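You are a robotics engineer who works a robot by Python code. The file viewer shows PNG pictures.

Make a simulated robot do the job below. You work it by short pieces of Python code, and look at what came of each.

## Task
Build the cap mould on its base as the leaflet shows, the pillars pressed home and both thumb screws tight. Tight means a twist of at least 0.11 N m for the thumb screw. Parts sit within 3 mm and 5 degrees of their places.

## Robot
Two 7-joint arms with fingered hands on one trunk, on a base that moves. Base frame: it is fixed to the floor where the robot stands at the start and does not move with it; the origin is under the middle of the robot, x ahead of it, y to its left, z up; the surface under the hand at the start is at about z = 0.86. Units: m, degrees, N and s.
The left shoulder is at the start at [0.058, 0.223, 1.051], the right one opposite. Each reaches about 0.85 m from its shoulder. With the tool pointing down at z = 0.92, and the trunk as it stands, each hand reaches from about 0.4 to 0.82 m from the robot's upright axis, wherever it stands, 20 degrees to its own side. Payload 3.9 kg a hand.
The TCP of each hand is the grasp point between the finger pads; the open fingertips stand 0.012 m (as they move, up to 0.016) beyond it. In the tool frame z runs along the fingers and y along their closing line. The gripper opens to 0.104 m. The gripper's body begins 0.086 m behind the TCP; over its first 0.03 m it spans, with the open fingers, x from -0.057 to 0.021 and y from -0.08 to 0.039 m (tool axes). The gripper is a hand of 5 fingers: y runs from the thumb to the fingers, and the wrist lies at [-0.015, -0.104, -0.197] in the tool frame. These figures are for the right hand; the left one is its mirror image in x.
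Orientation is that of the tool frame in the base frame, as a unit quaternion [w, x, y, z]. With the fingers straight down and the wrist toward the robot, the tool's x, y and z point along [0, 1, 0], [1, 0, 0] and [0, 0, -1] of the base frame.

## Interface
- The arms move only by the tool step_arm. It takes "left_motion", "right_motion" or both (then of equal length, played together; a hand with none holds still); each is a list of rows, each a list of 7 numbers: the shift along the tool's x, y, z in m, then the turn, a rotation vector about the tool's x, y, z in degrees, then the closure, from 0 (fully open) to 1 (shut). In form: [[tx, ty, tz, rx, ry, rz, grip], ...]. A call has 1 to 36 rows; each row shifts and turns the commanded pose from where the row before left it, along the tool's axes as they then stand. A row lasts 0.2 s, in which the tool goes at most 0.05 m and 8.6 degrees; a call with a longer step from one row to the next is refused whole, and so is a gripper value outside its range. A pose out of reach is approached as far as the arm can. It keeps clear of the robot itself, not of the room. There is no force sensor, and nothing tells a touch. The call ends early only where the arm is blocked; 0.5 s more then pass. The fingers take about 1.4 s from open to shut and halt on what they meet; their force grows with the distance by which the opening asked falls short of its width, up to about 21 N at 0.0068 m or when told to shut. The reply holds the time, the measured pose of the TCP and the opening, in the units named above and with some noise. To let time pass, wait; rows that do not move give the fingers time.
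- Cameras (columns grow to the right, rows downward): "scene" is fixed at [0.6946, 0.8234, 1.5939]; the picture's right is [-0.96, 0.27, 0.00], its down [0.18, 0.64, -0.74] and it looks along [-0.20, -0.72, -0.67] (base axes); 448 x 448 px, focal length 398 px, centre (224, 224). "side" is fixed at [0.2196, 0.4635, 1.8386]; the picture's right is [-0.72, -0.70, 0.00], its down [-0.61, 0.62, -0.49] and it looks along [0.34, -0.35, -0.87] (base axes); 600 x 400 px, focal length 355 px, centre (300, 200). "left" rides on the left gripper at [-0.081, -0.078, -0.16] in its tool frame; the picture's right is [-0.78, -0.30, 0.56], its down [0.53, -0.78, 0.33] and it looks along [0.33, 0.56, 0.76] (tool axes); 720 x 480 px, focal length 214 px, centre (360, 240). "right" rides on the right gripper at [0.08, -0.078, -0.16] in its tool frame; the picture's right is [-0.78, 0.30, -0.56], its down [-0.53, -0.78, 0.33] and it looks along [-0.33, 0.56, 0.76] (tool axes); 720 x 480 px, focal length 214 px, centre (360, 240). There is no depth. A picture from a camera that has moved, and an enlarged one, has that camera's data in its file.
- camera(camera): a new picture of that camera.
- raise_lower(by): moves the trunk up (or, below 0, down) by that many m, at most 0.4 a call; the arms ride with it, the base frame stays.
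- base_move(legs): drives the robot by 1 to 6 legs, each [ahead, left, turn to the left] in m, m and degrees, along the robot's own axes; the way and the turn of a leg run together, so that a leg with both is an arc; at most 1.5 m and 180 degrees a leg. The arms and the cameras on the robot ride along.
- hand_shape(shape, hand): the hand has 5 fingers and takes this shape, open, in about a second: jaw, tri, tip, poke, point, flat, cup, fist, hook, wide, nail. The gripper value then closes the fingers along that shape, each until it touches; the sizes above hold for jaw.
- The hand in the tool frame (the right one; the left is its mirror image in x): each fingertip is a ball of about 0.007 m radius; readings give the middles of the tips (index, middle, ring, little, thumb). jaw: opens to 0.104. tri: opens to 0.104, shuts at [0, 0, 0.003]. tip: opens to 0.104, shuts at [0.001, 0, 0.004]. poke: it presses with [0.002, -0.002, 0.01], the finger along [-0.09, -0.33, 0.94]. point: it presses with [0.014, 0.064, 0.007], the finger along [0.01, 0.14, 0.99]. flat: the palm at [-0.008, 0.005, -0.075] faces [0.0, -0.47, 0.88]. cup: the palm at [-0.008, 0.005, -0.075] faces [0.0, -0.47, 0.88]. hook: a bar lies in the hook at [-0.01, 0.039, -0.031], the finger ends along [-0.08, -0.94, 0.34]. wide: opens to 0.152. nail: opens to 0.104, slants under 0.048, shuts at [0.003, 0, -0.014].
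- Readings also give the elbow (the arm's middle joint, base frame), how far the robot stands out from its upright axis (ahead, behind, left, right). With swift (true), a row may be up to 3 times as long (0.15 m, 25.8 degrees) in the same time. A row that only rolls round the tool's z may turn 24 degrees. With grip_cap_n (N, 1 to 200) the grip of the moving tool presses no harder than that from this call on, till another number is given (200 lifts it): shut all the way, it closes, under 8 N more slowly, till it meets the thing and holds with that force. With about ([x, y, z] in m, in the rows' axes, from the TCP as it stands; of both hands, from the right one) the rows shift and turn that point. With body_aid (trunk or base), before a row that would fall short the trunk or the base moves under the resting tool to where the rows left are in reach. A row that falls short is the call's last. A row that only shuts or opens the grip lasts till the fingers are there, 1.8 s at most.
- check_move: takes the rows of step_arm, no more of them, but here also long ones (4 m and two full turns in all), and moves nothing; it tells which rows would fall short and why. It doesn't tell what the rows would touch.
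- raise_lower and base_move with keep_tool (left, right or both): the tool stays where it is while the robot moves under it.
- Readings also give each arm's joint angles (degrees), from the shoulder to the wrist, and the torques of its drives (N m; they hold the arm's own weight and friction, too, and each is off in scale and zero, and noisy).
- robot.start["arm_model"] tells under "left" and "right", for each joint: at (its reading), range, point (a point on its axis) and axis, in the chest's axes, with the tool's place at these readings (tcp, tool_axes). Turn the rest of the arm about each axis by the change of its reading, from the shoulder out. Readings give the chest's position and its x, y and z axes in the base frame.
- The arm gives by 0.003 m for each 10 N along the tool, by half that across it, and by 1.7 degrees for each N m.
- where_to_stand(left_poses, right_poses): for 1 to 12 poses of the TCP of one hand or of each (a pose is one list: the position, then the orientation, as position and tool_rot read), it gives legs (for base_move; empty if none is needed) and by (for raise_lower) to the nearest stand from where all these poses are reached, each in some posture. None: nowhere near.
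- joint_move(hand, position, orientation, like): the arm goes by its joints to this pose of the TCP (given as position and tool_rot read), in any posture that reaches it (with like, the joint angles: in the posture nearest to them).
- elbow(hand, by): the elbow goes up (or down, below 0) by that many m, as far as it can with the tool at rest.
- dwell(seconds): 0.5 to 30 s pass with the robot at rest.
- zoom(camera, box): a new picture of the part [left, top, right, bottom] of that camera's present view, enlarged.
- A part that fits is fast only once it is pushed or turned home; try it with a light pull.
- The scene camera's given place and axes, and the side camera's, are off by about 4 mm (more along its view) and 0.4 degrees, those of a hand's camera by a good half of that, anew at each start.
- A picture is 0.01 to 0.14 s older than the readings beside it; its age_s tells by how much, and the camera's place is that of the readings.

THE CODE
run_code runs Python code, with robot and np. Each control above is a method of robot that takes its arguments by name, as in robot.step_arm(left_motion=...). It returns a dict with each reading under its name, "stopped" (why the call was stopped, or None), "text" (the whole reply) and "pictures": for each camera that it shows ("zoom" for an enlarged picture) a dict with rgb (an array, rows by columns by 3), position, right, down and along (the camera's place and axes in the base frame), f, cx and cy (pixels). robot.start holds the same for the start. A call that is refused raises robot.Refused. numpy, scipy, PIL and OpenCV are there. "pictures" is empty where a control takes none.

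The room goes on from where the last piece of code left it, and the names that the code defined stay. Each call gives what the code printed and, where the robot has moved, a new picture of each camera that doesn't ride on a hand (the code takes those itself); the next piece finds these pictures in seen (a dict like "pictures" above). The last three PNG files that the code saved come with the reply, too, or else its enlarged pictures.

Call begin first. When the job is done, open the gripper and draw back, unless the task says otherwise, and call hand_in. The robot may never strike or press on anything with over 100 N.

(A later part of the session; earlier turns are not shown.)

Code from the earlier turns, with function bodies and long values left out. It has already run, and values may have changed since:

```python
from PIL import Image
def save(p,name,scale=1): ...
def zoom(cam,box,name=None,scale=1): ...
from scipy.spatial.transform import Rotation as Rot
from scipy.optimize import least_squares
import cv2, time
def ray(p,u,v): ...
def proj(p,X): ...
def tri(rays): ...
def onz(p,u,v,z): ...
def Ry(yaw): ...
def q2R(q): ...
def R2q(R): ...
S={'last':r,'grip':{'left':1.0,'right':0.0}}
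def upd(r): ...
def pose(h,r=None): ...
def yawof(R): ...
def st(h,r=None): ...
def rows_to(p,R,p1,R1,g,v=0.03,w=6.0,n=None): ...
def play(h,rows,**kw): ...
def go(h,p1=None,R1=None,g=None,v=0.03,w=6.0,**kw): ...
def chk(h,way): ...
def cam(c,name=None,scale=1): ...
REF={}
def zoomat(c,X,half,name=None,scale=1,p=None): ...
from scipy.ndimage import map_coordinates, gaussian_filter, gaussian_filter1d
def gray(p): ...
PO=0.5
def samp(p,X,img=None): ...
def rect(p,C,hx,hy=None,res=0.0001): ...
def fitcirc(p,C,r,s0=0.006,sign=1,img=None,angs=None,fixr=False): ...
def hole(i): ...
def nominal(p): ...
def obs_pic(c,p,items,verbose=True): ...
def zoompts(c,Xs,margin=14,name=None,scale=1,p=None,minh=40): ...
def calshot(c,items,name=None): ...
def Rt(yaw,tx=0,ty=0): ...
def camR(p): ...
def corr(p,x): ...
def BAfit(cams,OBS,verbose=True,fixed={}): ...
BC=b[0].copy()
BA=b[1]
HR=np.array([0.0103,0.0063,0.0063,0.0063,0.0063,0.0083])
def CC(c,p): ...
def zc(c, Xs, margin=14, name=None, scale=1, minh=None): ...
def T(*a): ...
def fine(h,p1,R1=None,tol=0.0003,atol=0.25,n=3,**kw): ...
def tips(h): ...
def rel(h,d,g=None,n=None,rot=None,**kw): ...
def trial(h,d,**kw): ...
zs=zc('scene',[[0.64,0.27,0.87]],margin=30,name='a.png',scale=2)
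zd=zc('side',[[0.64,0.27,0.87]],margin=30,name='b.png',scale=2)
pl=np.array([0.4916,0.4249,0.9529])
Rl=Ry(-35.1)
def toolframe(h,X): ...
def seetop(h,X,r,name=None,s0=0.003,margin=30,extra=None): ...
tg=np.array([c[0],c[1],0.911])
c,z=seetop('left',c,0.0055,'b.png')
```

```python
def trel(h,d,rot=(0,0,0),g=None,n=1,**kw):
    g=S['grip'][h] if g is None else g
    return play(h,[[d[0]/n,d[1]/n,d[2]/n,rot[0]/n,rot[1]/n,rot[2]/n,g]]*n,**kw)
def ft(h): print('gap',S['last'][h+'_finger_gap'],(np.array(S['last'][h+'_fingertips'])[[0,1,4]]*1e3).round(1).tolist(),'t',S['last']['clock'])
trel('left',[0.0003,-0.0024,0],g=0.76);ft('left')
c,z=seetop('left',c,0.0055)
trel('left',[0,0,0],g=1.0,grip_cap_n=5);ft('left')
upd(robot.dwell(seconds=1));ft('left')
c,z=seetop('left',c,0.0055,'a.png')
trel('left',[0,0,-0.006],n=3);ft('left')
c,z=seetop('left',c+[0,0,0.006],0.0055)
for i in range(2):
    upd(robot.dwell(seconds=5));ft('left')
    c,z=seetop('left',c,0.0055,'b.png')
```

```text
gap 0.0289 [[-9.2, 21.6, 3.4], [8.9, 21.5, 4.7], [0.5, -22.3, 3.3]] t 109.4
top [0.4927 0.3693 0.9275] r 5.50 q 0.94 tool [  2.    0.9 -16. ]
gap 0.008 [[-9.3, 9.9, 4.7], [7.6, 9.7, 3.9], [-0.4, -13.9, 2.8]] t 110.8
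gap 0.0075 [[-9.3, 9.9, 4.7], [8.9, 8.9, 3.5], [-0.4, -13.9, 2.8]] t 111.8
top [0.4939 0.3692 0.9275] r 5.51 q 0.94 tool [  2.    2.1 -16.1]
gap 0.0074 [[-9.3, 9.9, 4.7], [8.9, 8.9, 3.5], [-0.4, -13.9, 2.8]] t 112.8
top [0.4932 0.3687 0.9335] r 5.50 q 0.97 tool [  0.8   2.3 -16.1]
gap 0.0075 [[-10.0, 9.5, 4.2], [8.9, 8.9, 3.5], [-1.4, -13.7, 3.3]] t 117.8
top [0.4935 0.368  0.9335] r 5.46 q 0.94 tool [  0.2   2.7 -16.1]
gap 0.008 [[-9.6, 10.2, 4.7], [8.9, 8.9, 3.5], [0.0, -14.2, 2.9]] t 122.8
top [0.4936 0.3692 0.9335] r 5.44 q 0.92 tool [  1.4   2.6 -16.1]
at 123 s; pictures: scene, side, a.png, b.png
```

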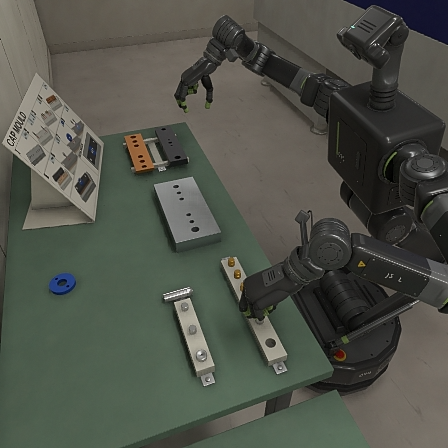

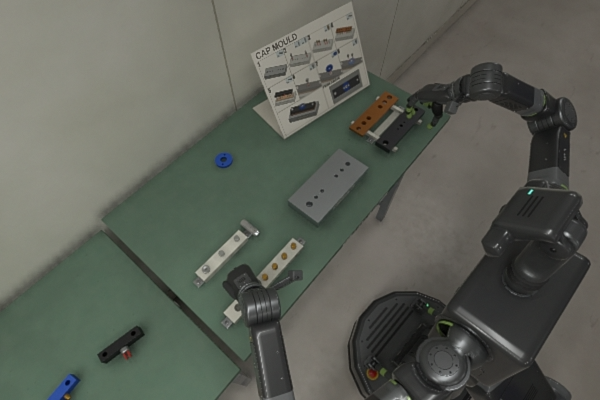

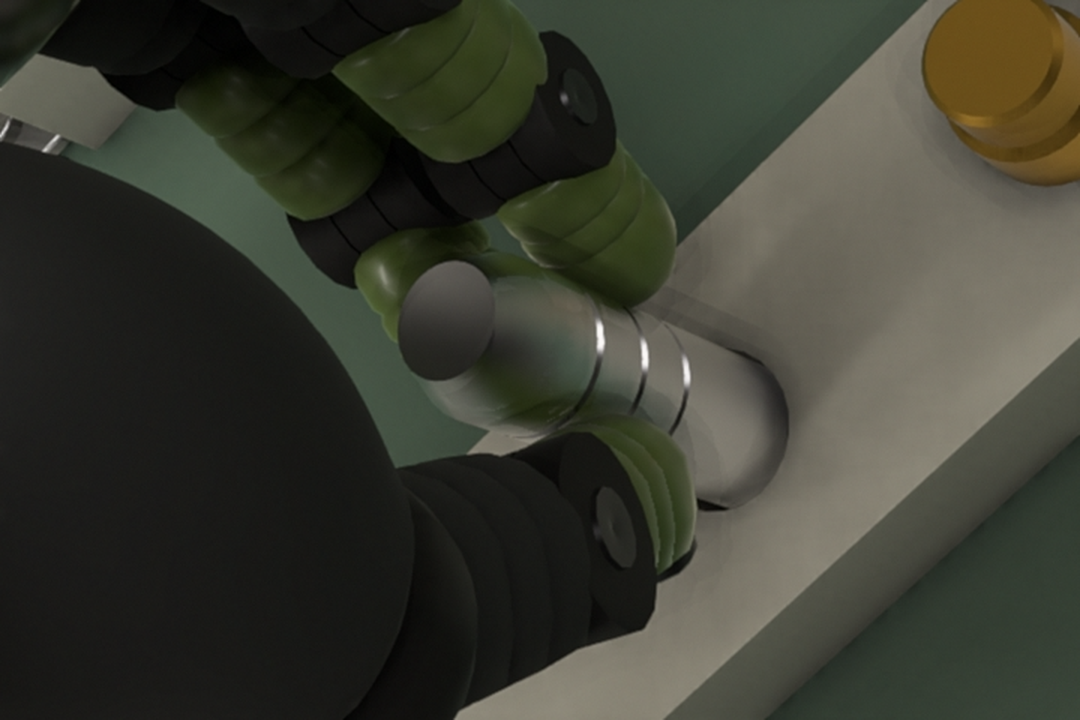

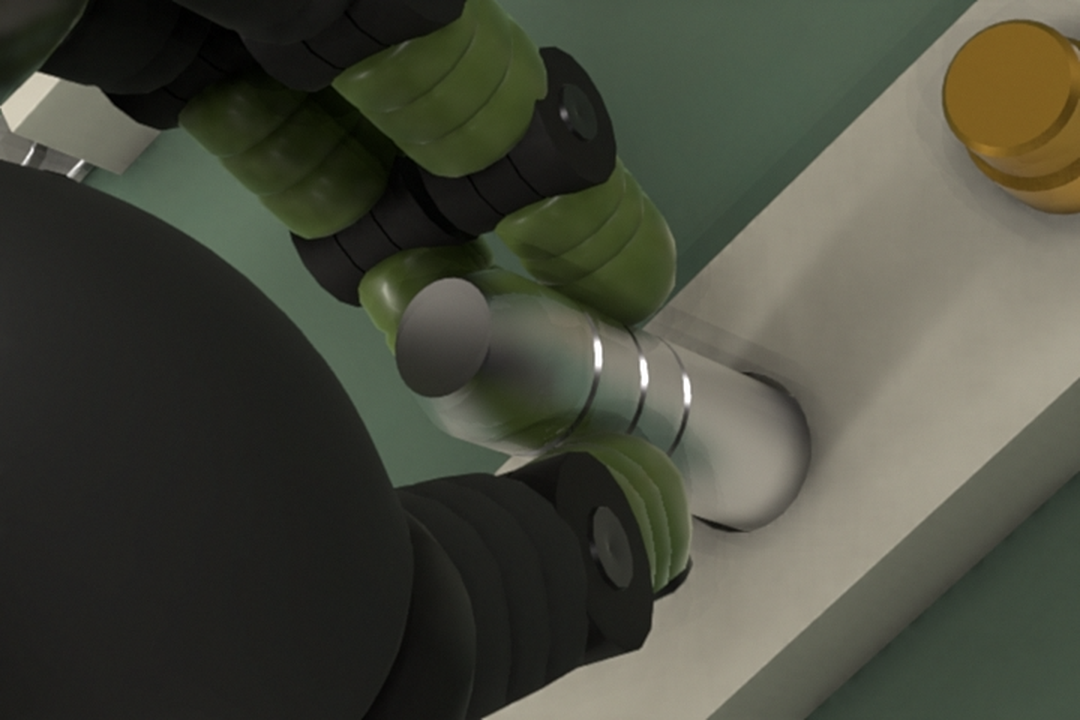

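```python
# hand camera in the tool frame (calibrated)
def camtool(h,p):
    P,R=pose(h);q=dict(p)
    q['position']=R.T@(p['position']-P)
    for k in ['right','down','along']:q[k]=R.T@p[k]
    return q
acc=[]
for i in range(3):
    q=camtool('left',CC('left',cam('left')));acc.append(np.concatenate([q[k] for k in ['position','right','down','along']]))
print(np.array(acc))
CT={'left':{k:np.mean(acc,0)[3*i:3*i+3] for i,k in enumerate(['position','right','down','along'])}}
q=camtool('right',CC('right',cam('right')));CT['right']={k:q[k] for k in ['position','right','down','along']}
print(CT)
BOX={'left':[310,230,430,310],'right':[290,230,410,310]}
def handpic(h,name=None,box=None,scale=1):
    p=zoom(h,box or BOX[h],name,scale);q=dict(p);q.update(CT[h]);return q
def toptool(h,X,r,name=None,s0=0.002):
    q=handpic(h,name);c,rr,qq=fitcirc(q,X,r,s0=s0,sign=0)
    c2=q['position']+(c-q['position'])*r/rr
    print('fixed z',(c*1e3).round(2),'r %.3f q %.2f'%(rr*1e3,qq),'scaled',(c2*1e3).round(1),end=' ');ft(h);return c,q
ct=np.array([0.0014,0.0026,-0.0161])
for i in range(4):
    upd(robot.dwell(seconds=3));ct,q=toptool('left',ct,0.0055,'a.png')
trel('left',[0,0,0],g=1.0,grip_cap_n=9)
for i in range(4):
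    ct,q=toptool('left',ct,0.0055,'b.png');upd(robot.dwell(seconds=3))
```

```text
[[-0.0778 -0.075  -0.1544 -0.7759 -0.3003  0.5549  0.5341 -0.7807  0.3244  0.3358  0.5481  0.7661]
 [-0.0778 -0.075  -0.1544 -0.7759 -0.3003  0.5549  0.5341 -0.7807  0.3244  0.3358  0.5481  0.7661]
 [-0.0778 -0.075  -0.1544 -0.7759 -0.3003  0.5549  0.5341 -0.7807  0.3244  0.3358  0.5481  0.7661]]
{'left': {'position': array([-0.0778, -0.075 , -0.1544]), 'right': array([-0.7759, -0.3003,  0.5549]), 'down': array([ 0.5341, -0.7807,  0.3244]), 'along': array([0.3358, 0.5481, 0.7661])}, 'right': {'position': array([ 0.081 , -0.0807, -0.1601]), 'right': array([-0.7811,  0.2924, -0.5517]), 'down': array([-0.5281, -0.7807,  0.3339]), 'along': array([-0.3331,  0.5522,  0.7643])}}
fixed z [  1.    2.5 -16.1] r 5.454 q 0.88 scaled [  1.7   3.2 -14.9] gap 0.0081 [[-9.6, 10.2, 4.7], [8.9, 8.9, 3.5], [-0.4, -14.8, 2.7]] t 125.8
fixed z [  1.23   2.53 -16.1 ] r 5.454 q 0.88 scaled [  1.9   3.2 -14.9] gap 0.008 [[-9.6, 10.2, 4.7], [8.9, 8.9, 3.5], [0.1, -14.1, 3.1]] t 128.8
fixed z [  1.24   2.54 -16.1 ] r 5.451 q 0.88 scaled [  1.9   3.2 -14.9] gap 0.008 [[-9.6, 10.2, 4.7], [8.9, 8.9, 3.5], [0.1, -14.1, 3.1]] t 131.8
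fixed z [  1.6    2.44 -16.1 ] r 5.450 q 0.92 scaled [  2.3   3.1 -14.8] gap 0.0086 [[-9.6, 10.2, 4.7], [8.9, 8.9, 3.5], [0.1, -14.1, 3.1]] t 134.8
fixed z [  1.39   2.74 -16.1 ] r 5.480 q 0.90 scaled [  1.7   3.  -15.6] gap 0.0091 [[-8.1, 9.8, 4.2], [8.6, 8.0, 3.3], [0.2, -12.8, 1.6]] t 135.5
fixed z [  1.46   2.69 -16.1 ] r 5.472 q 0.88 scaled [  1.9   3.1 -15.4] gap 0.009 [[-8.1, 9.8, 4.2], [8.6, 8.0, 3.3], [0.2, -12.8, 1.6]] t 138.5
fixed z [  0.85   2.93 -16.1 ] r 5.469 q 0.92 scaled [  1.3   3.4 -15.3] gap 0.0082 [[-9.7, 10.6, 4.5], [8.9, 8.7, 4.2], [-0.4, -12.6, 1.2]] t 141.5
fixed z [  1.19   2.27 -16.1 ] r 5.487 q 0.90 scaled [  1.4   2.4 -15.8] gap 0.0081 [[-7.7, 10.7, 4.1], [8.7, 8.7, 4.2], [0.2, -14.7, 3.4]] t 144.5
at 148 s; pictures: scene, side, a.png, b.png
```

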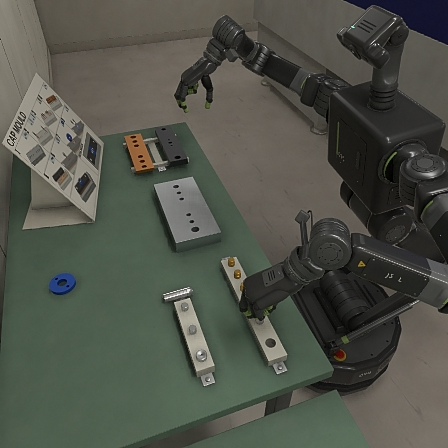

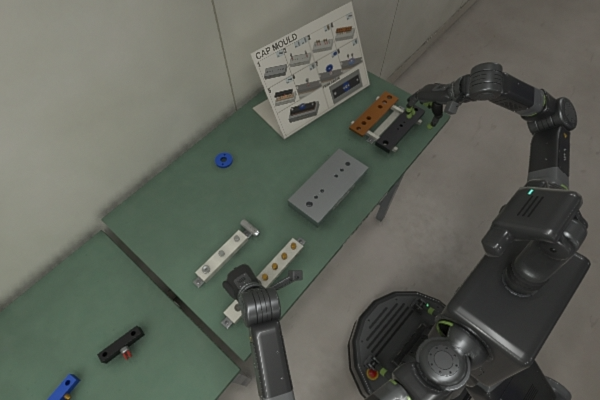

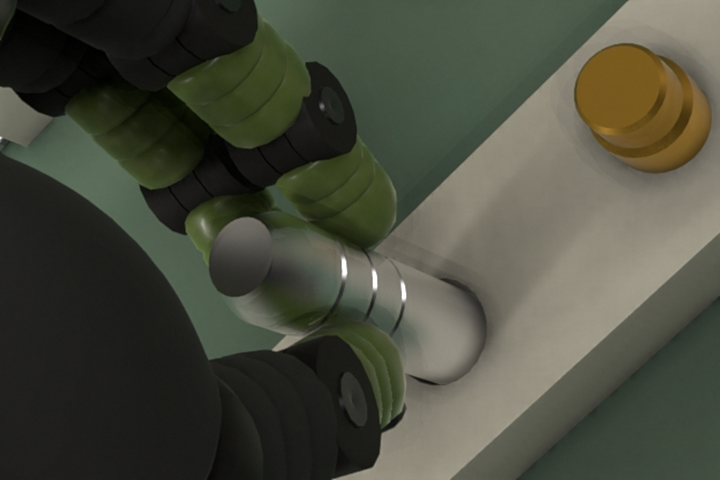

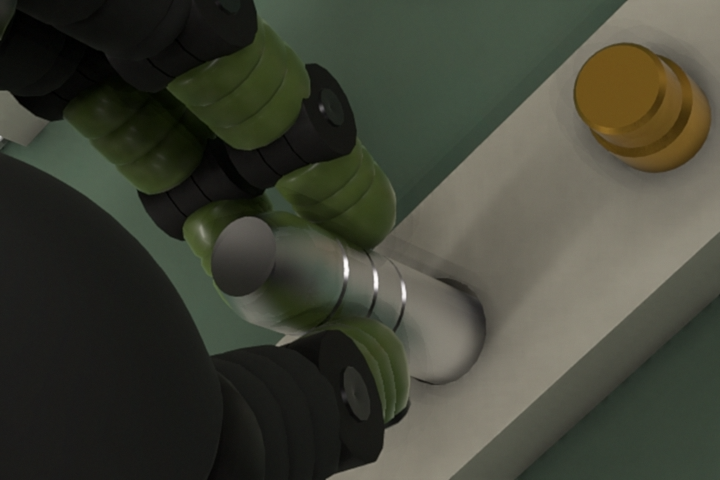

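```python
trel('left',[0,0,0],g=1.0,grip_cap_n=6)
go('right',[0.52,-0.42,1.0],20)
p,R=pose('left')
go('left',[p[0],p[1],0.945],v=0.005);ct,q=toptool('left',ct,0.0055,'a.png')
upd(robot.dwell(seconds=3));ct,q=toptool('left',ct,0.0055,'b.png')
st('left')
```

```text
fixed z [  1.51   2.38 -16.1 ] r 5.447 q 0.89 scaled [  2.3   3.1 -14.8] gap 0.0082 [[-8.1, 10.8, 3.8], [9.1, 9.2, 3.9], [0.3, -13.9, 3.2]] t 152.0
fixed z [  1.99   2.95 -16.1 ] r 5.411 q 0.89 scaled [  3.3   4.2 -13.8] gap 0.0092 [[-8.1, 10.8, 3.8], [9.1, 9.2, 3.9], [0.1, -14.3, 1.9]] t 155.0
left p [0.4921 0.3668 0.9453] yaw -10.0 z [ 0.003 -0.    -1.   ] gap 0.0092 q [85.6, 78.2, -58.3, 111.4, 79.8, -73.8, 23.0] t 155.0
at 155 s; pictures: scene, side, a.png, b.png
```

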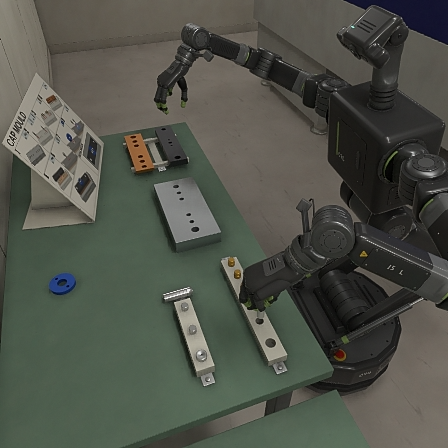

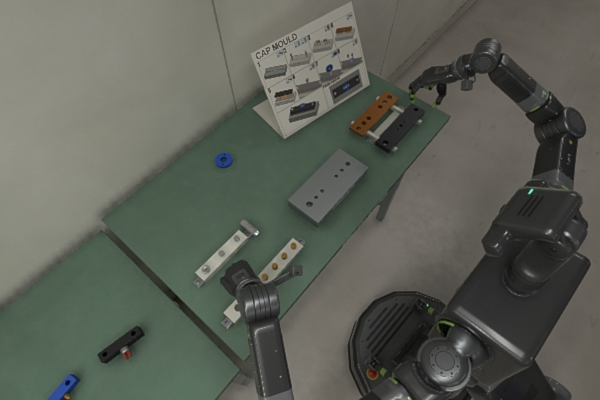

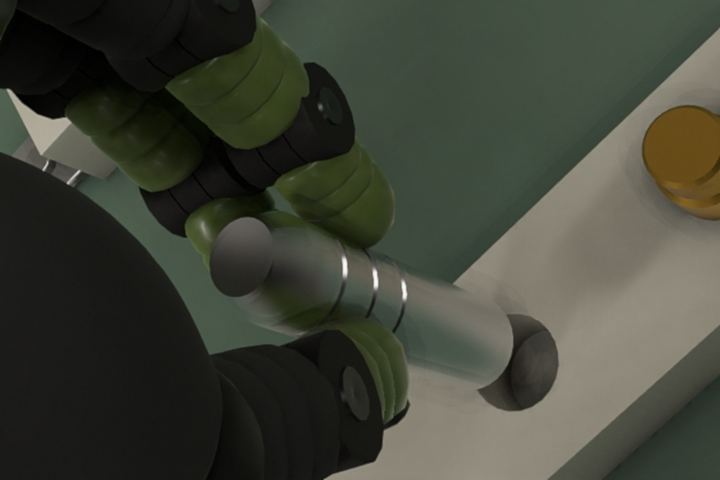

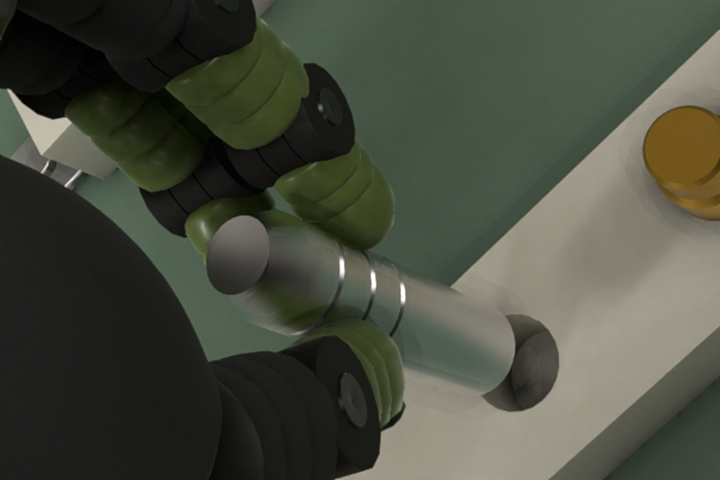

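```python
from PIL import ImageDraw
def axis_of(x): 
    a=np.array([x[3],x[4],1.0]);return a/np.linalg.norm(a)
def modelpts(p,x,feats):
    B=x[:3];a=axis_of(x);v=p['position']-B;vp=v-a*(v@a);D=np.linalg.norm(vp);e1=vp/D;e2=np.cross(a,e1)
    Ps=[];Ts=[]
    for f in feats:
        if f[0]=='sil':
            _,s0,s1,r=f[:4];sides=f[4] if len(f)>4 else (1,-1)
            ca=r/D;sa=np.sqrt(1-ca*ca);s=np.linspace(s0,s1,max(3,int((s1-s0)/0.001)))
            for sg in sides:
                Ps.append(B+s[:,None]*a+r*(ca*e1+sg*sa*e2));Ts.append(np.tile(a,(len(s),1)))
        else:
            _,s,r,a0,a1=f;th=np.radians(np.linspace(a0,a1,max(3,int((a1-a0)/7))))
            Ps.append(B+s*a+r*(np.cos(th)[:,None]*e1+np.sin(th)[:,None]*e2));Ts.append(-np.sin(th)[:,None]*e1+np.cos(th)[:,None]*e2)
    return np.vstack(Ps),np.vstack(Ts)
def smooth(p):
    if 'sm' not in p: p['sm']=[gaussian_filter(p['rgb'][...,k].astype(float),0.8) for k in range(3)]
    return p['sm']
def edges(p,P,Tn,rng):
    uv=proj(p,P);t=proj(p,P+Tn*1e-4)-uv;t/=np.linalg.norm(t,axis=1)[:,None];n=np.stack([-t[:,1],t[:,0]],1)
    mpp=np.mean((P-p['position'])@p['along'])/p['f'];k=max(rng/mpp,2.0);o=np.arange(-k-2,k+2.01,0.25)
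    G=0;
    for im in smooth(p):
        I=0
        for dt in(-1.5,0,1.5):
            Q=uv[:,None]+n[:,None]*o[None,:,None]+t[:,None]*dt
            I=I+map_coordinates(im,[Q[...,1]-PO,Q[...,0]-PO],order=1,mode='nearest')/3
        G=G+(gaussian_filter1d(I,2,axis=1,order=1,mode='nearest')*4)**2
    G=np.sqrt(G);W=np.sqrt(G)*np.exp(-0.5*(o/(1.2*k))**2);W[:,:4]=0;W[:,-4:]=0
    pk=np.zeros_like(G,bool);pk[:,1:-1]=(G[:,1:-1]>=G[:,:-2])&(G[:,1:-1]>=G[:,2:]);W=W*pk
    j=W.argmax(1);g=G[np.arange(len(j)),j];H,Wd=p['rgb'].shape[:2]
    ok=(g>1.5)&(W.max(1)>0)&(uv[:,0]>3)&(uv[:,0]<Wd-3)&(uv[:,1]>3)&(uv[:,1]<H-3)
    return uv+n*o[j][:,None],n,ok,mpp
def track(views,x0,rngs=(0.0025,0.0012,0.0007,0.0005),prior=(0.004,0.004,0.004,0.08,0.08),mp=modelpts):
    x=np.array(x0,float);x0=x.copy();prior=np.array(prior)
    for rng in rngs:
        E=[edges(p,*mp(p,x,f),rng) for p,f in views]
        def res(x,pr=True):
            r=[]
            for (p,f),(e,n,ok,mpp) in zip(views,E):
                P,_=mp(p,x,f);r.append((((proj(p,P)-e)*n).sum(1)*mpp*1e3)[ok])
            return np.concatenate(r+[(x-x0)/prior*0.15]) if pr else r
        f=least_squares(res,x,loss='cauchy',f_scale=max(0.12,rng*200),x_scale=prior);x=f.x
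    q=['%d/%d'%((np.abs(r)<0.25).sum(),len(e[2])) for r,e in zip(res(x,False),E)]
    return x,q
def overlay(views,x,name,half=0.035,size=450,mp=modelpts,ctr=None):
    ims=[]
    for p,f in views:
        P,_=mp(p,x,f);uv=proj(p,P);c=(uv.min(0)+uv.max(0))/2 if ctr is None else proj(p,ctr)
        h=half*p['f']/np.mean((P-p['position'])@p['along']);sc=size/(2*h)
        im=Image.fromarray(p['rgb']).transform((size,size),Image.EXTENT,(c[0]-h,c[1]-h,c[0]+h,c[1]+h),Image.BICUBIC)
        a=np.asarray(im).astype(float);a=np.clip(a*min(2.0,235/np.percentile(a,99)),0,255);im=Image.fromarray(a.astype(np.uint8))
        d=ImageDraw.Draw(im)
        for u,v in (uv-c+h)*sc:d.ellipse([u-0.8,v-0.8,u+0.8,v+0.8],fill=(255,0,0))
        ims.append(np.asarray(im))
    Image.fromarray(np.hstack(ims)).save(name)
def pilfeat(R,top=True,hi=0.028):
    f=[('sil',0.002,hi,R),('arc',0.0008,R,-80,80)]
    if top:f.append(('arc',0.065,R-0.0025,0,353))
    return f
def handworld(h,name=None,box=None):
    return CC(h,zoom(h,box or BOX[h],name))
p,R=pose('left');top=p+R@ct
x=np.array([top[0],top[1],top[2]-0.065,0,0])
vl=handworld('left');vs=zc('scene',[x[:3],x[:3]+[0,0,0.04]])
x1,q=track([(vl,pilfeat(0.008))],x);print(x1,q,np.degrees(x1[3:]))
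views=[(vl,pilfeat(0.008)),(vs,pilfeat(0.008,False,0.022))]
x2,q=track(views,x1);print(x2,q,np.degrees(x2[3:]))
overlay(views,x2,'a.png',size=600)
```

```text
[0.491  0.3667 0.8979 0.0483 0.0325] ['91/124'] [2.7646 1.8621]
[0.4904 0.3681 0.8973 0.0643 0.0166] ['85/124', '52/60'] [3.6847 0.9495]
at 155 s; pictures: a.png
```

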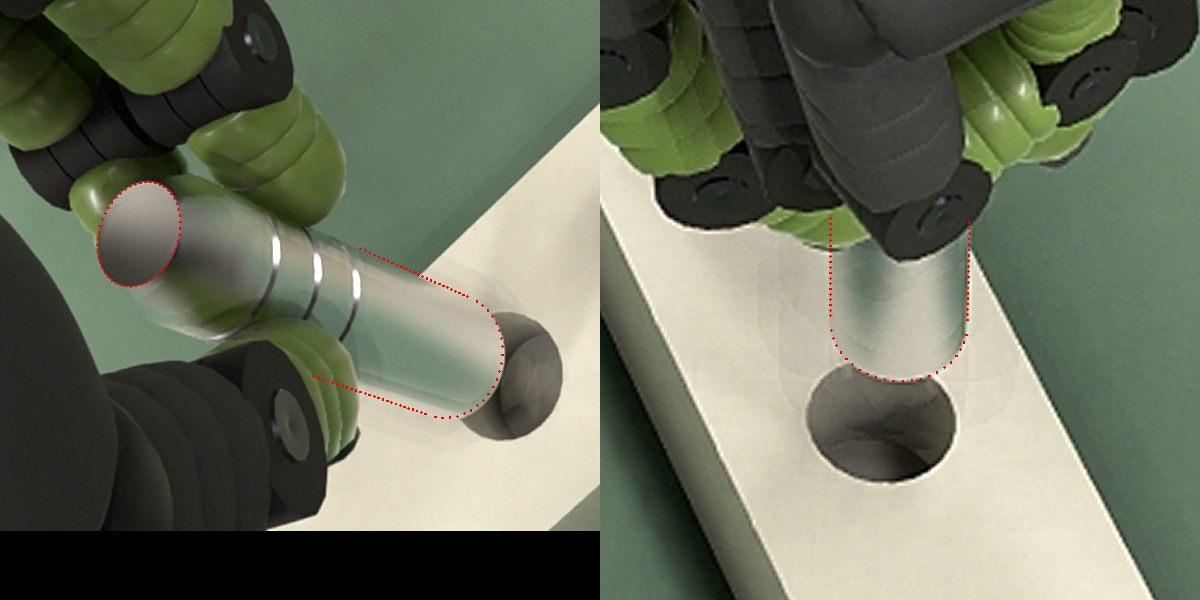

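```python
x=x1.copy()
for i in range(5):
    upd(robot.dwell(seconds=1.5));vl=handworld('left')
    x,q=track([(vl,pilfeat(0.008))],x);print((toolframe('left',x[:3])*1e3).round(1),q,np.degrees(x[3:]).round(1),end=' ');ft('left')
overlay([(vl,pilfeat(0.008))],x,'a.png')
```

```text
[-0.3 -1.4 47.2] ['89/124'] [2.6 1.6] gap 0.0095 [[-8.1, 10.8, 3.8], [9.3, 7.7, 4.6], [0.1, -14.3, 1.9]] t 156.5
[-0.5 -1.3 47.1] ['91/124'] [2.2 1.8] gap 0.0097 [[-8.1, 10.8, 3.8], [9.3, 7.7, 4.6], [0.1, -14.3, 1.9]] t 158.0
[-0.4 -1.2 47.1] ['91/124'] [2.1 1.7] gap 0.0097 [[-8.1, 10.8, 3.8], [9.3, 7.7, 4.6], [0.1, -14.3, 1.9]] t 159.5
[-0.4 -1.2 47.2] ['92/124'] [2.1 1.7] gap 0.0097 [[-8.1, 10.8, 3.8], [9.3, 7.7, 4.6], [0.1, -14.3, 1.9]] t 161.0
[-0.5 -1.3 47.2] ['90/124'] [2.2 1.8] gap 0.0097 [[-8.1, 10.8, 3.8], [9.3, 7.7, 4.6], [0.1, -14.3, 1.9]] t 162.5
at 163 s; pictures: scene, side, a.png
```

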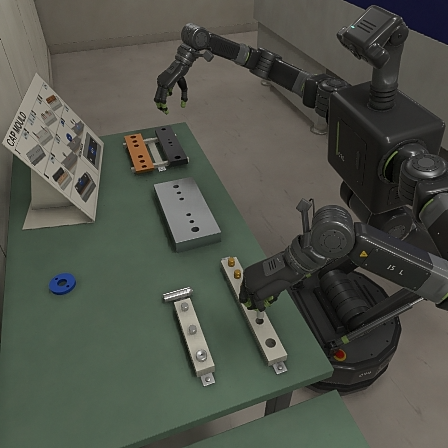

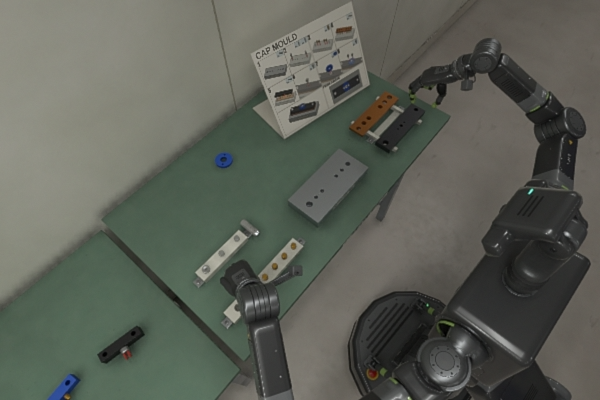

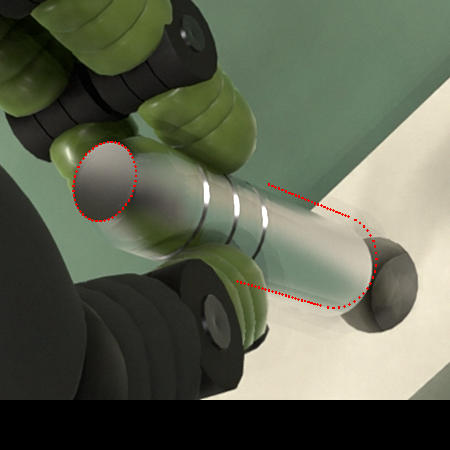

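```python
def grads(p,sig=1.2):
    key='gr%.1f'%sig
    if key not in p:
        im=p['rgb'].astype(np.float32)
        p[key]=(gaussian_filter(im,(sig,sig,0),order=(0,1,0)),gaussian_filter(im,(sig,sig,0),order=(1,0,0)))
    return p[key]
def escore(views,x,sig=1.2,mp=modelpts,cap=8.0):
    s=0
    for p,f in views:
        P,Tn=mp(p,x,f);uv=proj(p,P);t=proj(p,P+Tn*1e-4)-uv;t/=np.linalg.norm(t,axis=1)[:,None]
        gx,gy=grads(p,sig);m=(uv-PO).astype(np.float32)
        a=cv2.remap(gx,m[None,:,0],m[None,:,1],cv2.INTER_LINEAR)[0];b=cv2.remap(gy,m[None,:,0],m[None,:,1],cv2.INTER_LINEAR)[0]
        gn=np.linalg.norm(-t[:,1:2]*a+t[:,0:1]*b,axis=1);gt=np.linalg.norm(t[:,0:1]*a+t[:,1:2]*b,axis=1)
        s+=np.tanh(np.clip(gn-gt,0,None)*sig/1.2/cap).sum()
    return s
def gtrack(views,x0,sd=(0.002,0.002,0.0015),sdtop=0.001,L=0.065,N=260,its=7,prior=(0.004,0.004,0.004,0.08,0.08),mp=modelpts,seed=0):
    rg=np.random.default_rng(seed)
    mu=np.array([x0[0],x0[1],x0[2],x0[0]+L*x0[3],x0[1]+L*x0[4]]);C=np.diag(np.array(list(sd)+[sdtop]*2)**2);m0=mu.copy();s0=np.sqrt(np.diag(C))
    tox=lambda y:np.array([y[0],y[1],y[2],(y[3]-y[0])/L,(y[4]-y[1])/L])
    for it in range(its):
        sig=[3.0,3.0,2.0,2.0,1.2,1.2,1.2,1.2,1.2][it]
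        Y=rg.multivariate_normal(mu,C,N*(2 if it==0 else 1));Y[0]=mu
        sc=np.array([escore(views,tox(y),sig,mp)-0.5*(((y-m0)/s0)**2).sum()*0.5 for y in Y]);E=Y[np.argsort(-sc)[:N//9]]
        d=E-mu;mu=E.mean(0);C=0.5*(d.T@d)/len(E)+0.5*np.cov(E.T)+np.eye(5)*1e-9
    x=tox(mu)
    x,q=track(views,x,rngs=(0.0005,0.0004),prior=prior,mp=mp)
    return x,q
t=time.time()
vs=zc('scene',[x[:3],x[:3]+[0,0,0.04]])
x1,q=gtrack([(vl,pilfeat(0.008))],x);print((toolframe('left',x1[:3])*1e3).round(1),q,np.degrees(x1[3:]).round(1),time.time()-t)
views=[(vl,pilfeat(0.008)),(vs,pilfeat(0.008,False,0.012))]
x2,q=gtrack(views,x1);print((toolframe('left',x2[:3])*1e3).round(1),q,np.degrees(x2[3:]).round(1))
overlay(views,x2,'a.png',size=600)
```

```text
[-0.6 -1.4 47.1] ['94/124'] [2.3 1.9] 2.9804604053497314
[ 1.4 -1.8 48.3] ['104/124', '28/42'] [3.  0.5]
at 163 s; pictures: a.png
```

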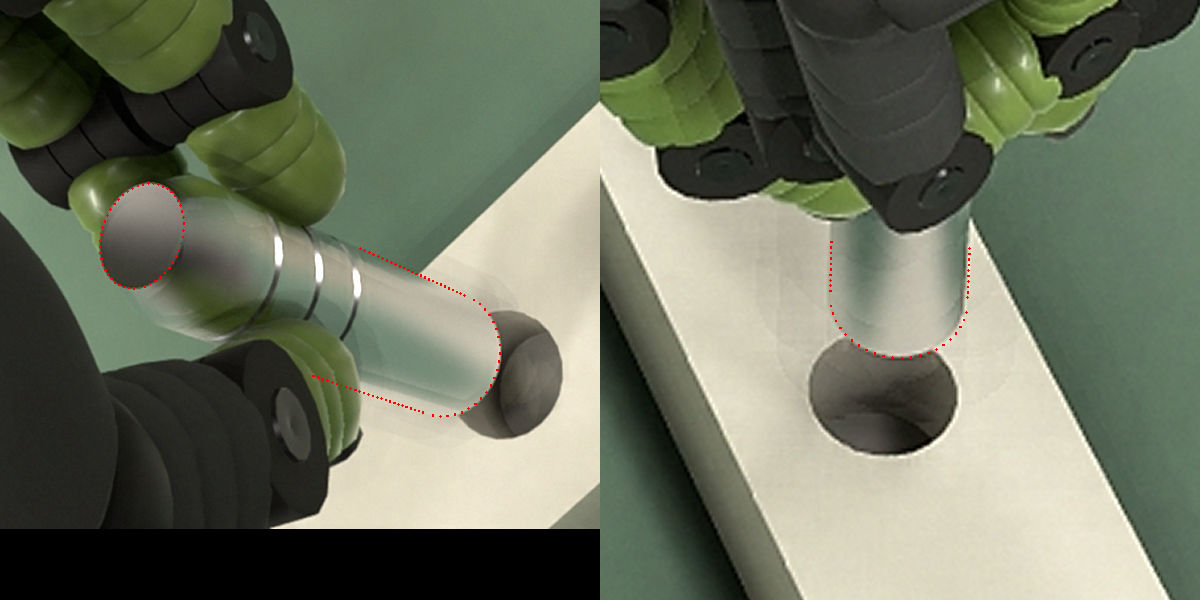

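```python
def carry(h,way,v=0.012,w=3,mingap=0.003):
    for P,R in way:
        go(h,P,R,v=v,w=w);ft(h)
        if S['last'][h+'_finger_gap']<mingap or S['last'].get('stopped'): print('LOST or stopped');return False
    return True
def totool(h,x):
    p,R=pose(h);return R.T@(x[:3]-p),R.T@axis_of(x)
def fromtool(h,bt):
    p,R=pose(h);B=p+R@bt[0];a=R@bt[1];return np.array([*B,a[0]/a[2],a[1]/a[2]])
BT=totool('left',x2)
h5=hole(5)
ok=carry('left',[([0.494,0.367,0.96],-10),([0.55,0.28,0.96],-15),([0.565,0.15,0.96],-20),([0.57,0.0,0.96],-25),([h5[0],h5[1],0.958],-25)])
st('left')
x=fromtool('left',BT)
vl=handworld('left','b.png');vs=zc('scene',[x[:3],x[:3]+[0,0,0.04]],name='c.png');cam('right','a.png')
```

```text
gap 0.0097 [[-8.1, 10.8, 3.8], [9.3, 7.7, 4.6], [0.1, -14.3, 1.9]] t 163.4
gap 0.0097 [[-8.1, 10.8, 3.8], [9.3, 7.7, 4.6], [0.1, -14.3, 1.9]] t 166.3
gap 0.0096 [[-8.1, 10.8, 3.8], [9.3, 7.7, 4.6], [0.1, -14.3, 1.9]] t 169.0
gap 0.0096 [[-8.1, 10.8, 3.8], [9.3, 7.7, 4.6], [0.1, -14.3, 1.9]] t 172.2
gap 0.0096 [[-8.1, 10.8, 3.8], [9.3, 7.7, 4.6], [0.1, -14.3, 1.9]] t 175.0
left p [ 0.5754 -0.1253  0.9576] yaw -25.2 z [-0.004 -0.    -1.   ] gap 0.0096 q [100.2, 0.7, -72.8, 74.5, 59.5, -81.3, 46.2] t 175.0
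at 175 s; pictures: scene, side, b.png, c.png, a.png
```

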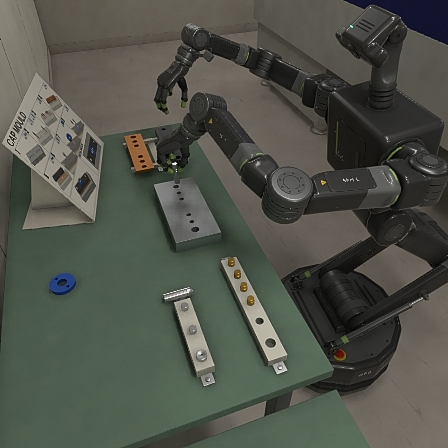

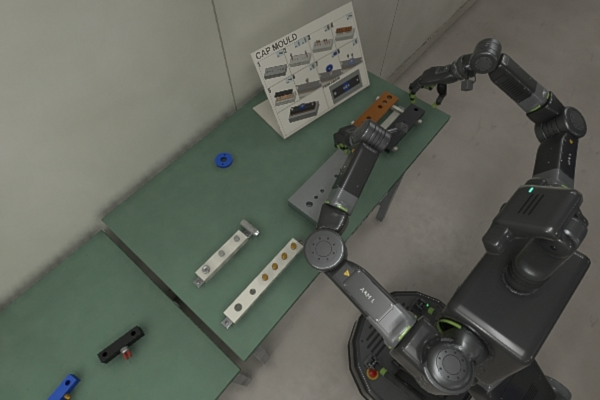

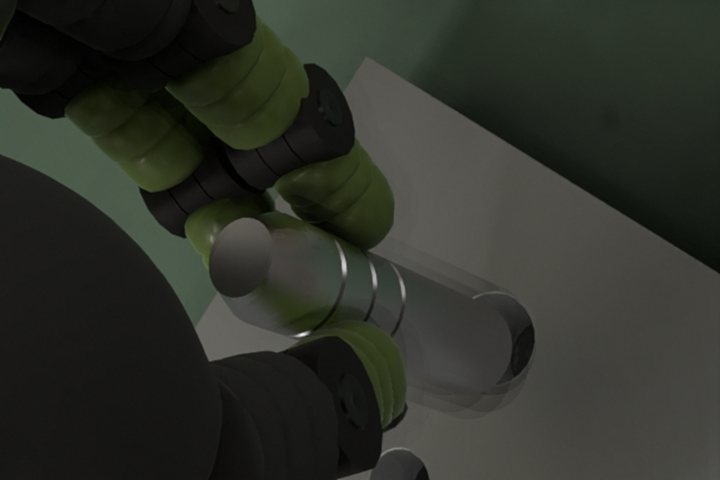

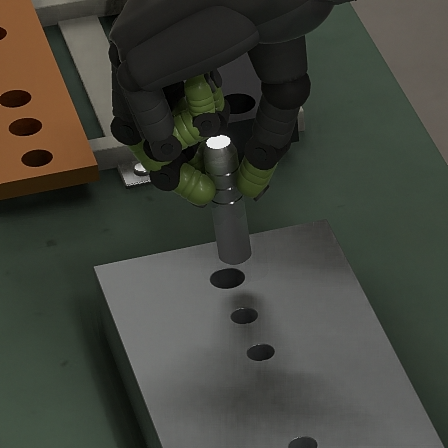

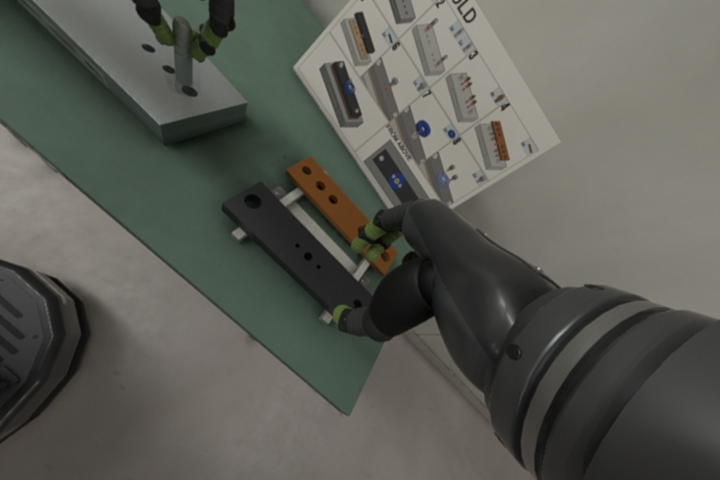

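```python
def BU(): return np.array([-np.sin(BA),np.cos(BA),0]),np.array([np.cos(BA),np.sin(BA),0])
def circ(C,r,n=36):
    th=np.linspace(0,2*np.pi,n,endpoint=False);U=np.stack([np.cos(th),np.sin(th),0*th],1)
    return C+r*U,np.stack([-U[:,1],U[:,0],0*th],1)
def seg(A,B,step=0.003):
    n=max(2,int(np.linalg.norm(B-A)/step));t=np.linspace(0.03,0.97,n)[:,None];return A+(B-A)*t,np.tile((B-A)/np.linalg.norm(B-A),(n,1))
def cat(L): return np.vstack([l[0] for l in L]),np.vstack([l[1] for l in L])
def rectm(C,u,v,a,b,step=0.003):
    c=[C+u*a+v*b,C-u*a+v*b,C-u*a-v*b,C+u*a-v*b];return [seg(c[i],c[(i+1)%4],step) for i in range(4)]
def basemodel(holes=range(6)):
    u,v=BU();return cat([circ(hole(i),HR[i]) for i in holes]+rectm(BC,u,v,0.13,0.06))
def reloc(p,M,near=None,rad=0.12,rngs=(0.002,0.001,0.0005,0.0004),pr=(0.003,0.0015)):
    P,Tn=M;d=P-p['position'];uv=proj(p,P);H,W=p['rgb'].shape[:2]
    m=(d@p['along']>0.03)&(uv[:,0]>5)&(uv[:,0]<W-5)&(uv[:,1]>5)&(uv[:,1]<H-5)
    if near is not None:m&=np.linalg.norm(P-near,axis=1)<rad
    P,Tn=P[m],Tn[m];x=np.zeros(6);prior=np.array([pr[0]]*3+[pr[1]]*3);smooth(p)
    for rng in rngs:
        e,n,ok,mpp=edges(corr(p,x),P,Tn,rng)
        res=lambda x:np.concatenate([(((proj(corr(p,x),P)-e)*n).sum(1)*mpp*1e3)[ok],x/prior*0.3])
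        f=least_squares(res,x,loss='cauchy',f_scale=max(0.1,rng*200),x_scale=prior);x=f.x
    q=corr(p,x);good=(np.abs(f.fun[:-6])<0.25).sum()
    c=P.mean(0) if near is None else np.array(near);d=camR(q)@(camR(p).T@(c-p['position']))+q['position']-c
    q['shift']=d;q['q']='%d/%d'%(good,len(P));return q
def showM(views,M,name,ctr,half=0.06,size=450):
    overlay([(p,None) for p in views],None,name,half,size,mp=lambda p,x,f:M,ctr=ctr)
for c in ['scene','side']:
    q=reloc(CC(c,REF[c+'_base']),basemodel());print(c,q['shift']*1e3,q['q'])
vl=reloc(handworld('left',box=[300,200,480,320]),basemodel(),h5);print(vl['shift']*1e3,vl['q'])
vr=reloc(zc('right',[x[:3]+[0,0,0.065],h5],margin=25),basemodel(),h5);print(vr['shift']*1e3,vr['q'])
vs=reloc(vs,basemodel(),h5);print(vs['shift']*1e3,vs['q'])
showM([vl,vr,vs],basemodel(),'a.png',h5,0.05)
views=[(vl,pilfeat(0.008)),(vs,pilfeat(0.008,True,0.035)),(vr,pilfeat(0.008,True,0.035))]
x,q=gtrack(views,x);print(x,(x[:3]-h5)*1e3,q,np.degrees(x[3:]).round(1))
overlay(views,x,'b.png',0.04)
```

```text
scene [0.6574 4.1835 3.665 ] 441/468
side [-1.0228  1.437   2.8821] 442/468
[-2.4173  0.0563 -0.0912] 113/158
[-0.8206  1.1072 -1.2812] 183/208
[0.6222 4.8114 3.7196] 209/238
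[ 0.5712 -0.1231  0.9097  0.0369 -0.0104] [-4.8077  1.3975 13.886 ] ['98/124', '81/138', '90/138'] [ 2.1 -0.6]
at 175 s; pictures: a.png, b.png
```

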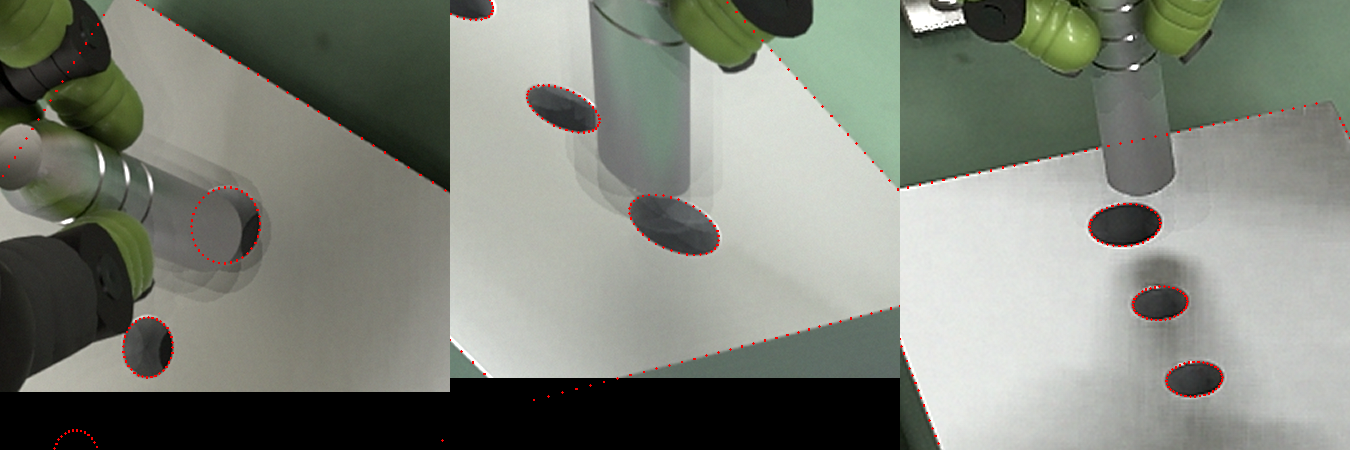

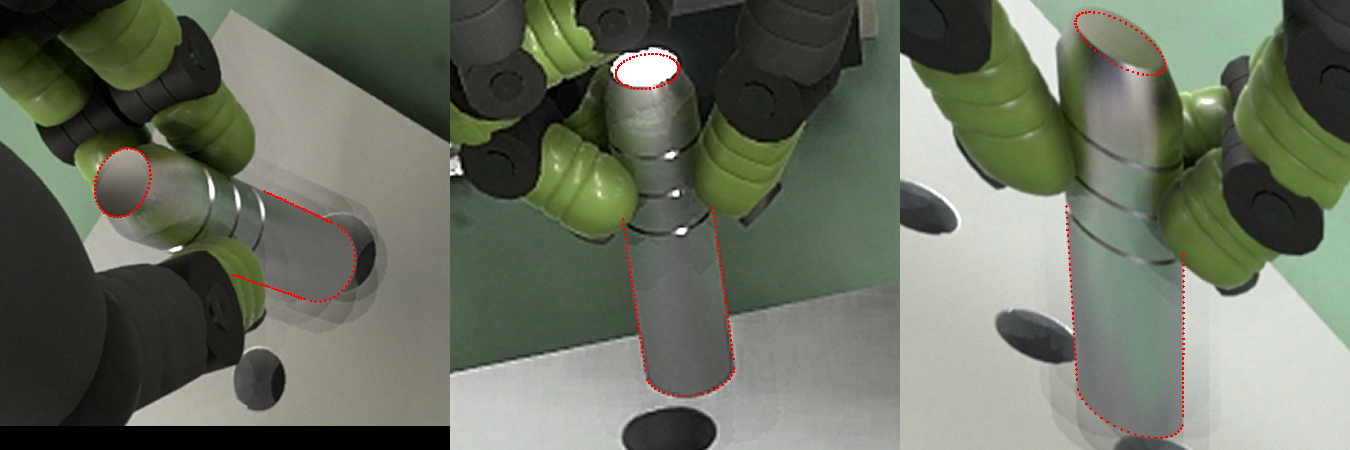

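```python
def align(h,x,Bt,tilt=True,n=None,gain=1.0,**kw):
    p,R=pose(h);a=axis_of(x)
    rv=np.cross(a,[0,0,1.0])*gain if tilt else np.zeros(3);Q=Rot.from_rotvec(rv).as_matrix()
    p1=np.array(Bt)+Q@(p-x[:3]);R1=Q@R
    play(h,rows_to(p,R,p1,R1,S['grip'][h],0.004,1.5,n),**kw)
    return p1,R1
def settle(h,p1,R1=None,tol=0.0004,n=5,tolz=0.0008):
    for i in range(n):
        p,R=pose(h);e=p1-p
        if np.linalg.norm(e[:2])<tol and abs(e[2])<tolz:break
        if abs(e[2])<tolz*0.6:e[2]=0
        rel(h,e*0.7)
    return (pose(h)[0]-p1)*1e3
def measure(h,BT,target,feat,cams=('left','scene','right'),name='a.png',L=0.065,M=None,sd=(0.0015,0.0015,0.001),half=0.04,x=None,sdtop=0.001,off=None):
    x=fromtool(h,BT) if x is None else x;M=M or basemodel();views=[]
    for c in cams:
        if c==h: v=handworld(h,box=[300,215,450,315] if h=='left' else [270,215,420,315])
        else: v=zc(c,[x[:3]+[0,0,L+0.005],target,target+[0.02,0.02,0],target-[0.02,0.02,0]],margin=10)
        if c in('left','right'):v=reloc(v,M,target)
        else:v=reloc(v,M,target,pr=(0.0003,0.0003),rngs=(0.001,0.0005))
        views.append((v,feat(c)))
    S['views']=views
    x,q=gtrack(views,x,sd=sd,L=L,sdtop=sdtop,N=180)
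    print('off',((x[:3]-target)*1e3).round(2),'tilt',np.degrees(x[3:]).round(1),q,[(v['shift']*1e3).round(1).tolist() for v,f in views],[v['q'] for v,f in views],'in tool',(totool(h,x)[0]*1e3).round(1))
    if name:overlay(views,x,name,half)
    return x,totool(h,x)
BT=totool('left',x)
pf8=lambda c:pilfeat(0.008,c!='scene',0.028 if c=='left' else 0.033)
p1,R1=align('left',x,h5+[0,0,0.004]);print(settle('left',p1));st('left')
x,BT=measure('left',BT,h5,pf8)
```

```text
[ 1.0625 -0.6023 -0.1552]
left p [ 0.5795 -0.1268  0.9477] yaw -25.1 z [ 0.031 -0.008 -0.999] gap 0.0084 q [99.0, 1.3, -73.6, 76.2, 56.9, -79.6, 47.5] t 178.1
off [-0.74 -0.76  4.42] tilt [ 0.5 -0.2] ['65/124', '76/84', '125/134'] [[-1.9, 0.3, -0.7], [0.6, 4.4, 3.4], [-0.8, 1.3, -1.3]] ['69/120', '202/238', '158/195'] in tool [-0.7 -6.  47.3]
at 178 s; pictures: scene, side, a.png
```

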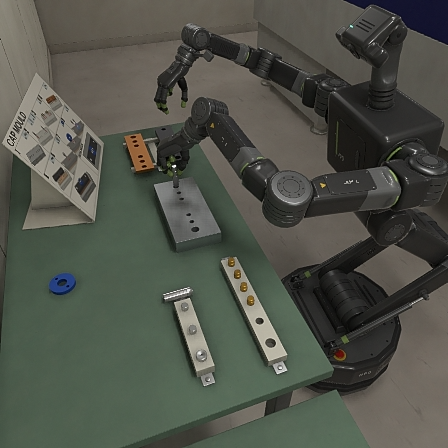

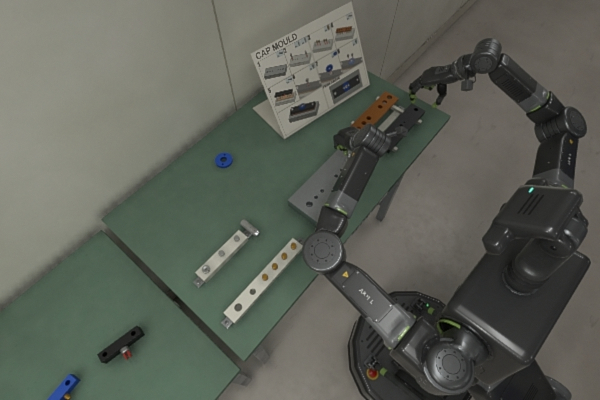

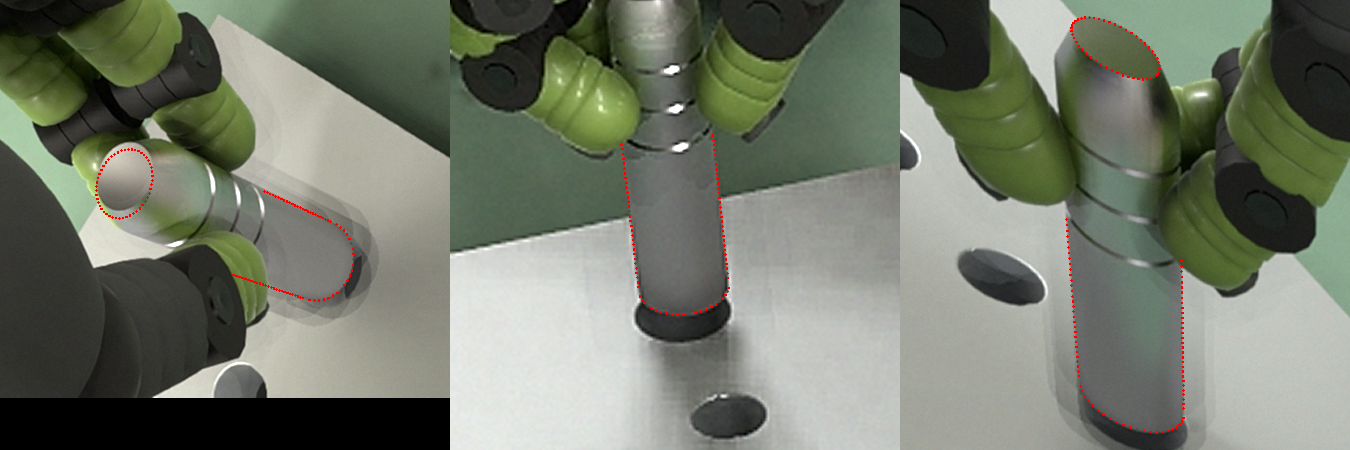

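```python
p1,R1=align('left',x,h5+[0,0,0.0012],tilt=False);print(settle('left',p1,n=3));st('left')
x,BT=measure('left',BT,h5,pf8)
```

```text
[ 0.7614 -0.7615  0.318 ]
left p [ 0.581  -0.1268  0.9448] yaw -25.3 z [ 0.029 -0.008 -1.   ] gap 0.0084 q [98.6, 1.3, -73.8, 75.7, 56.7, -79.1, 47.1] t 180.0
off [ 1.53 -0.26  0.47] tilt [1.4 1.5] ['96/124', '67/84', '121/134'] [[-1.5, -0.1, -0.4], [0.6, 4.6, 3.6], [-0.9, 1.1, -1.1]] ['69/120', '190/238', '147/193'] in tool [ 0.1 -5.4 48.4]
at 180 s; pictures: scene, side, a.png
```

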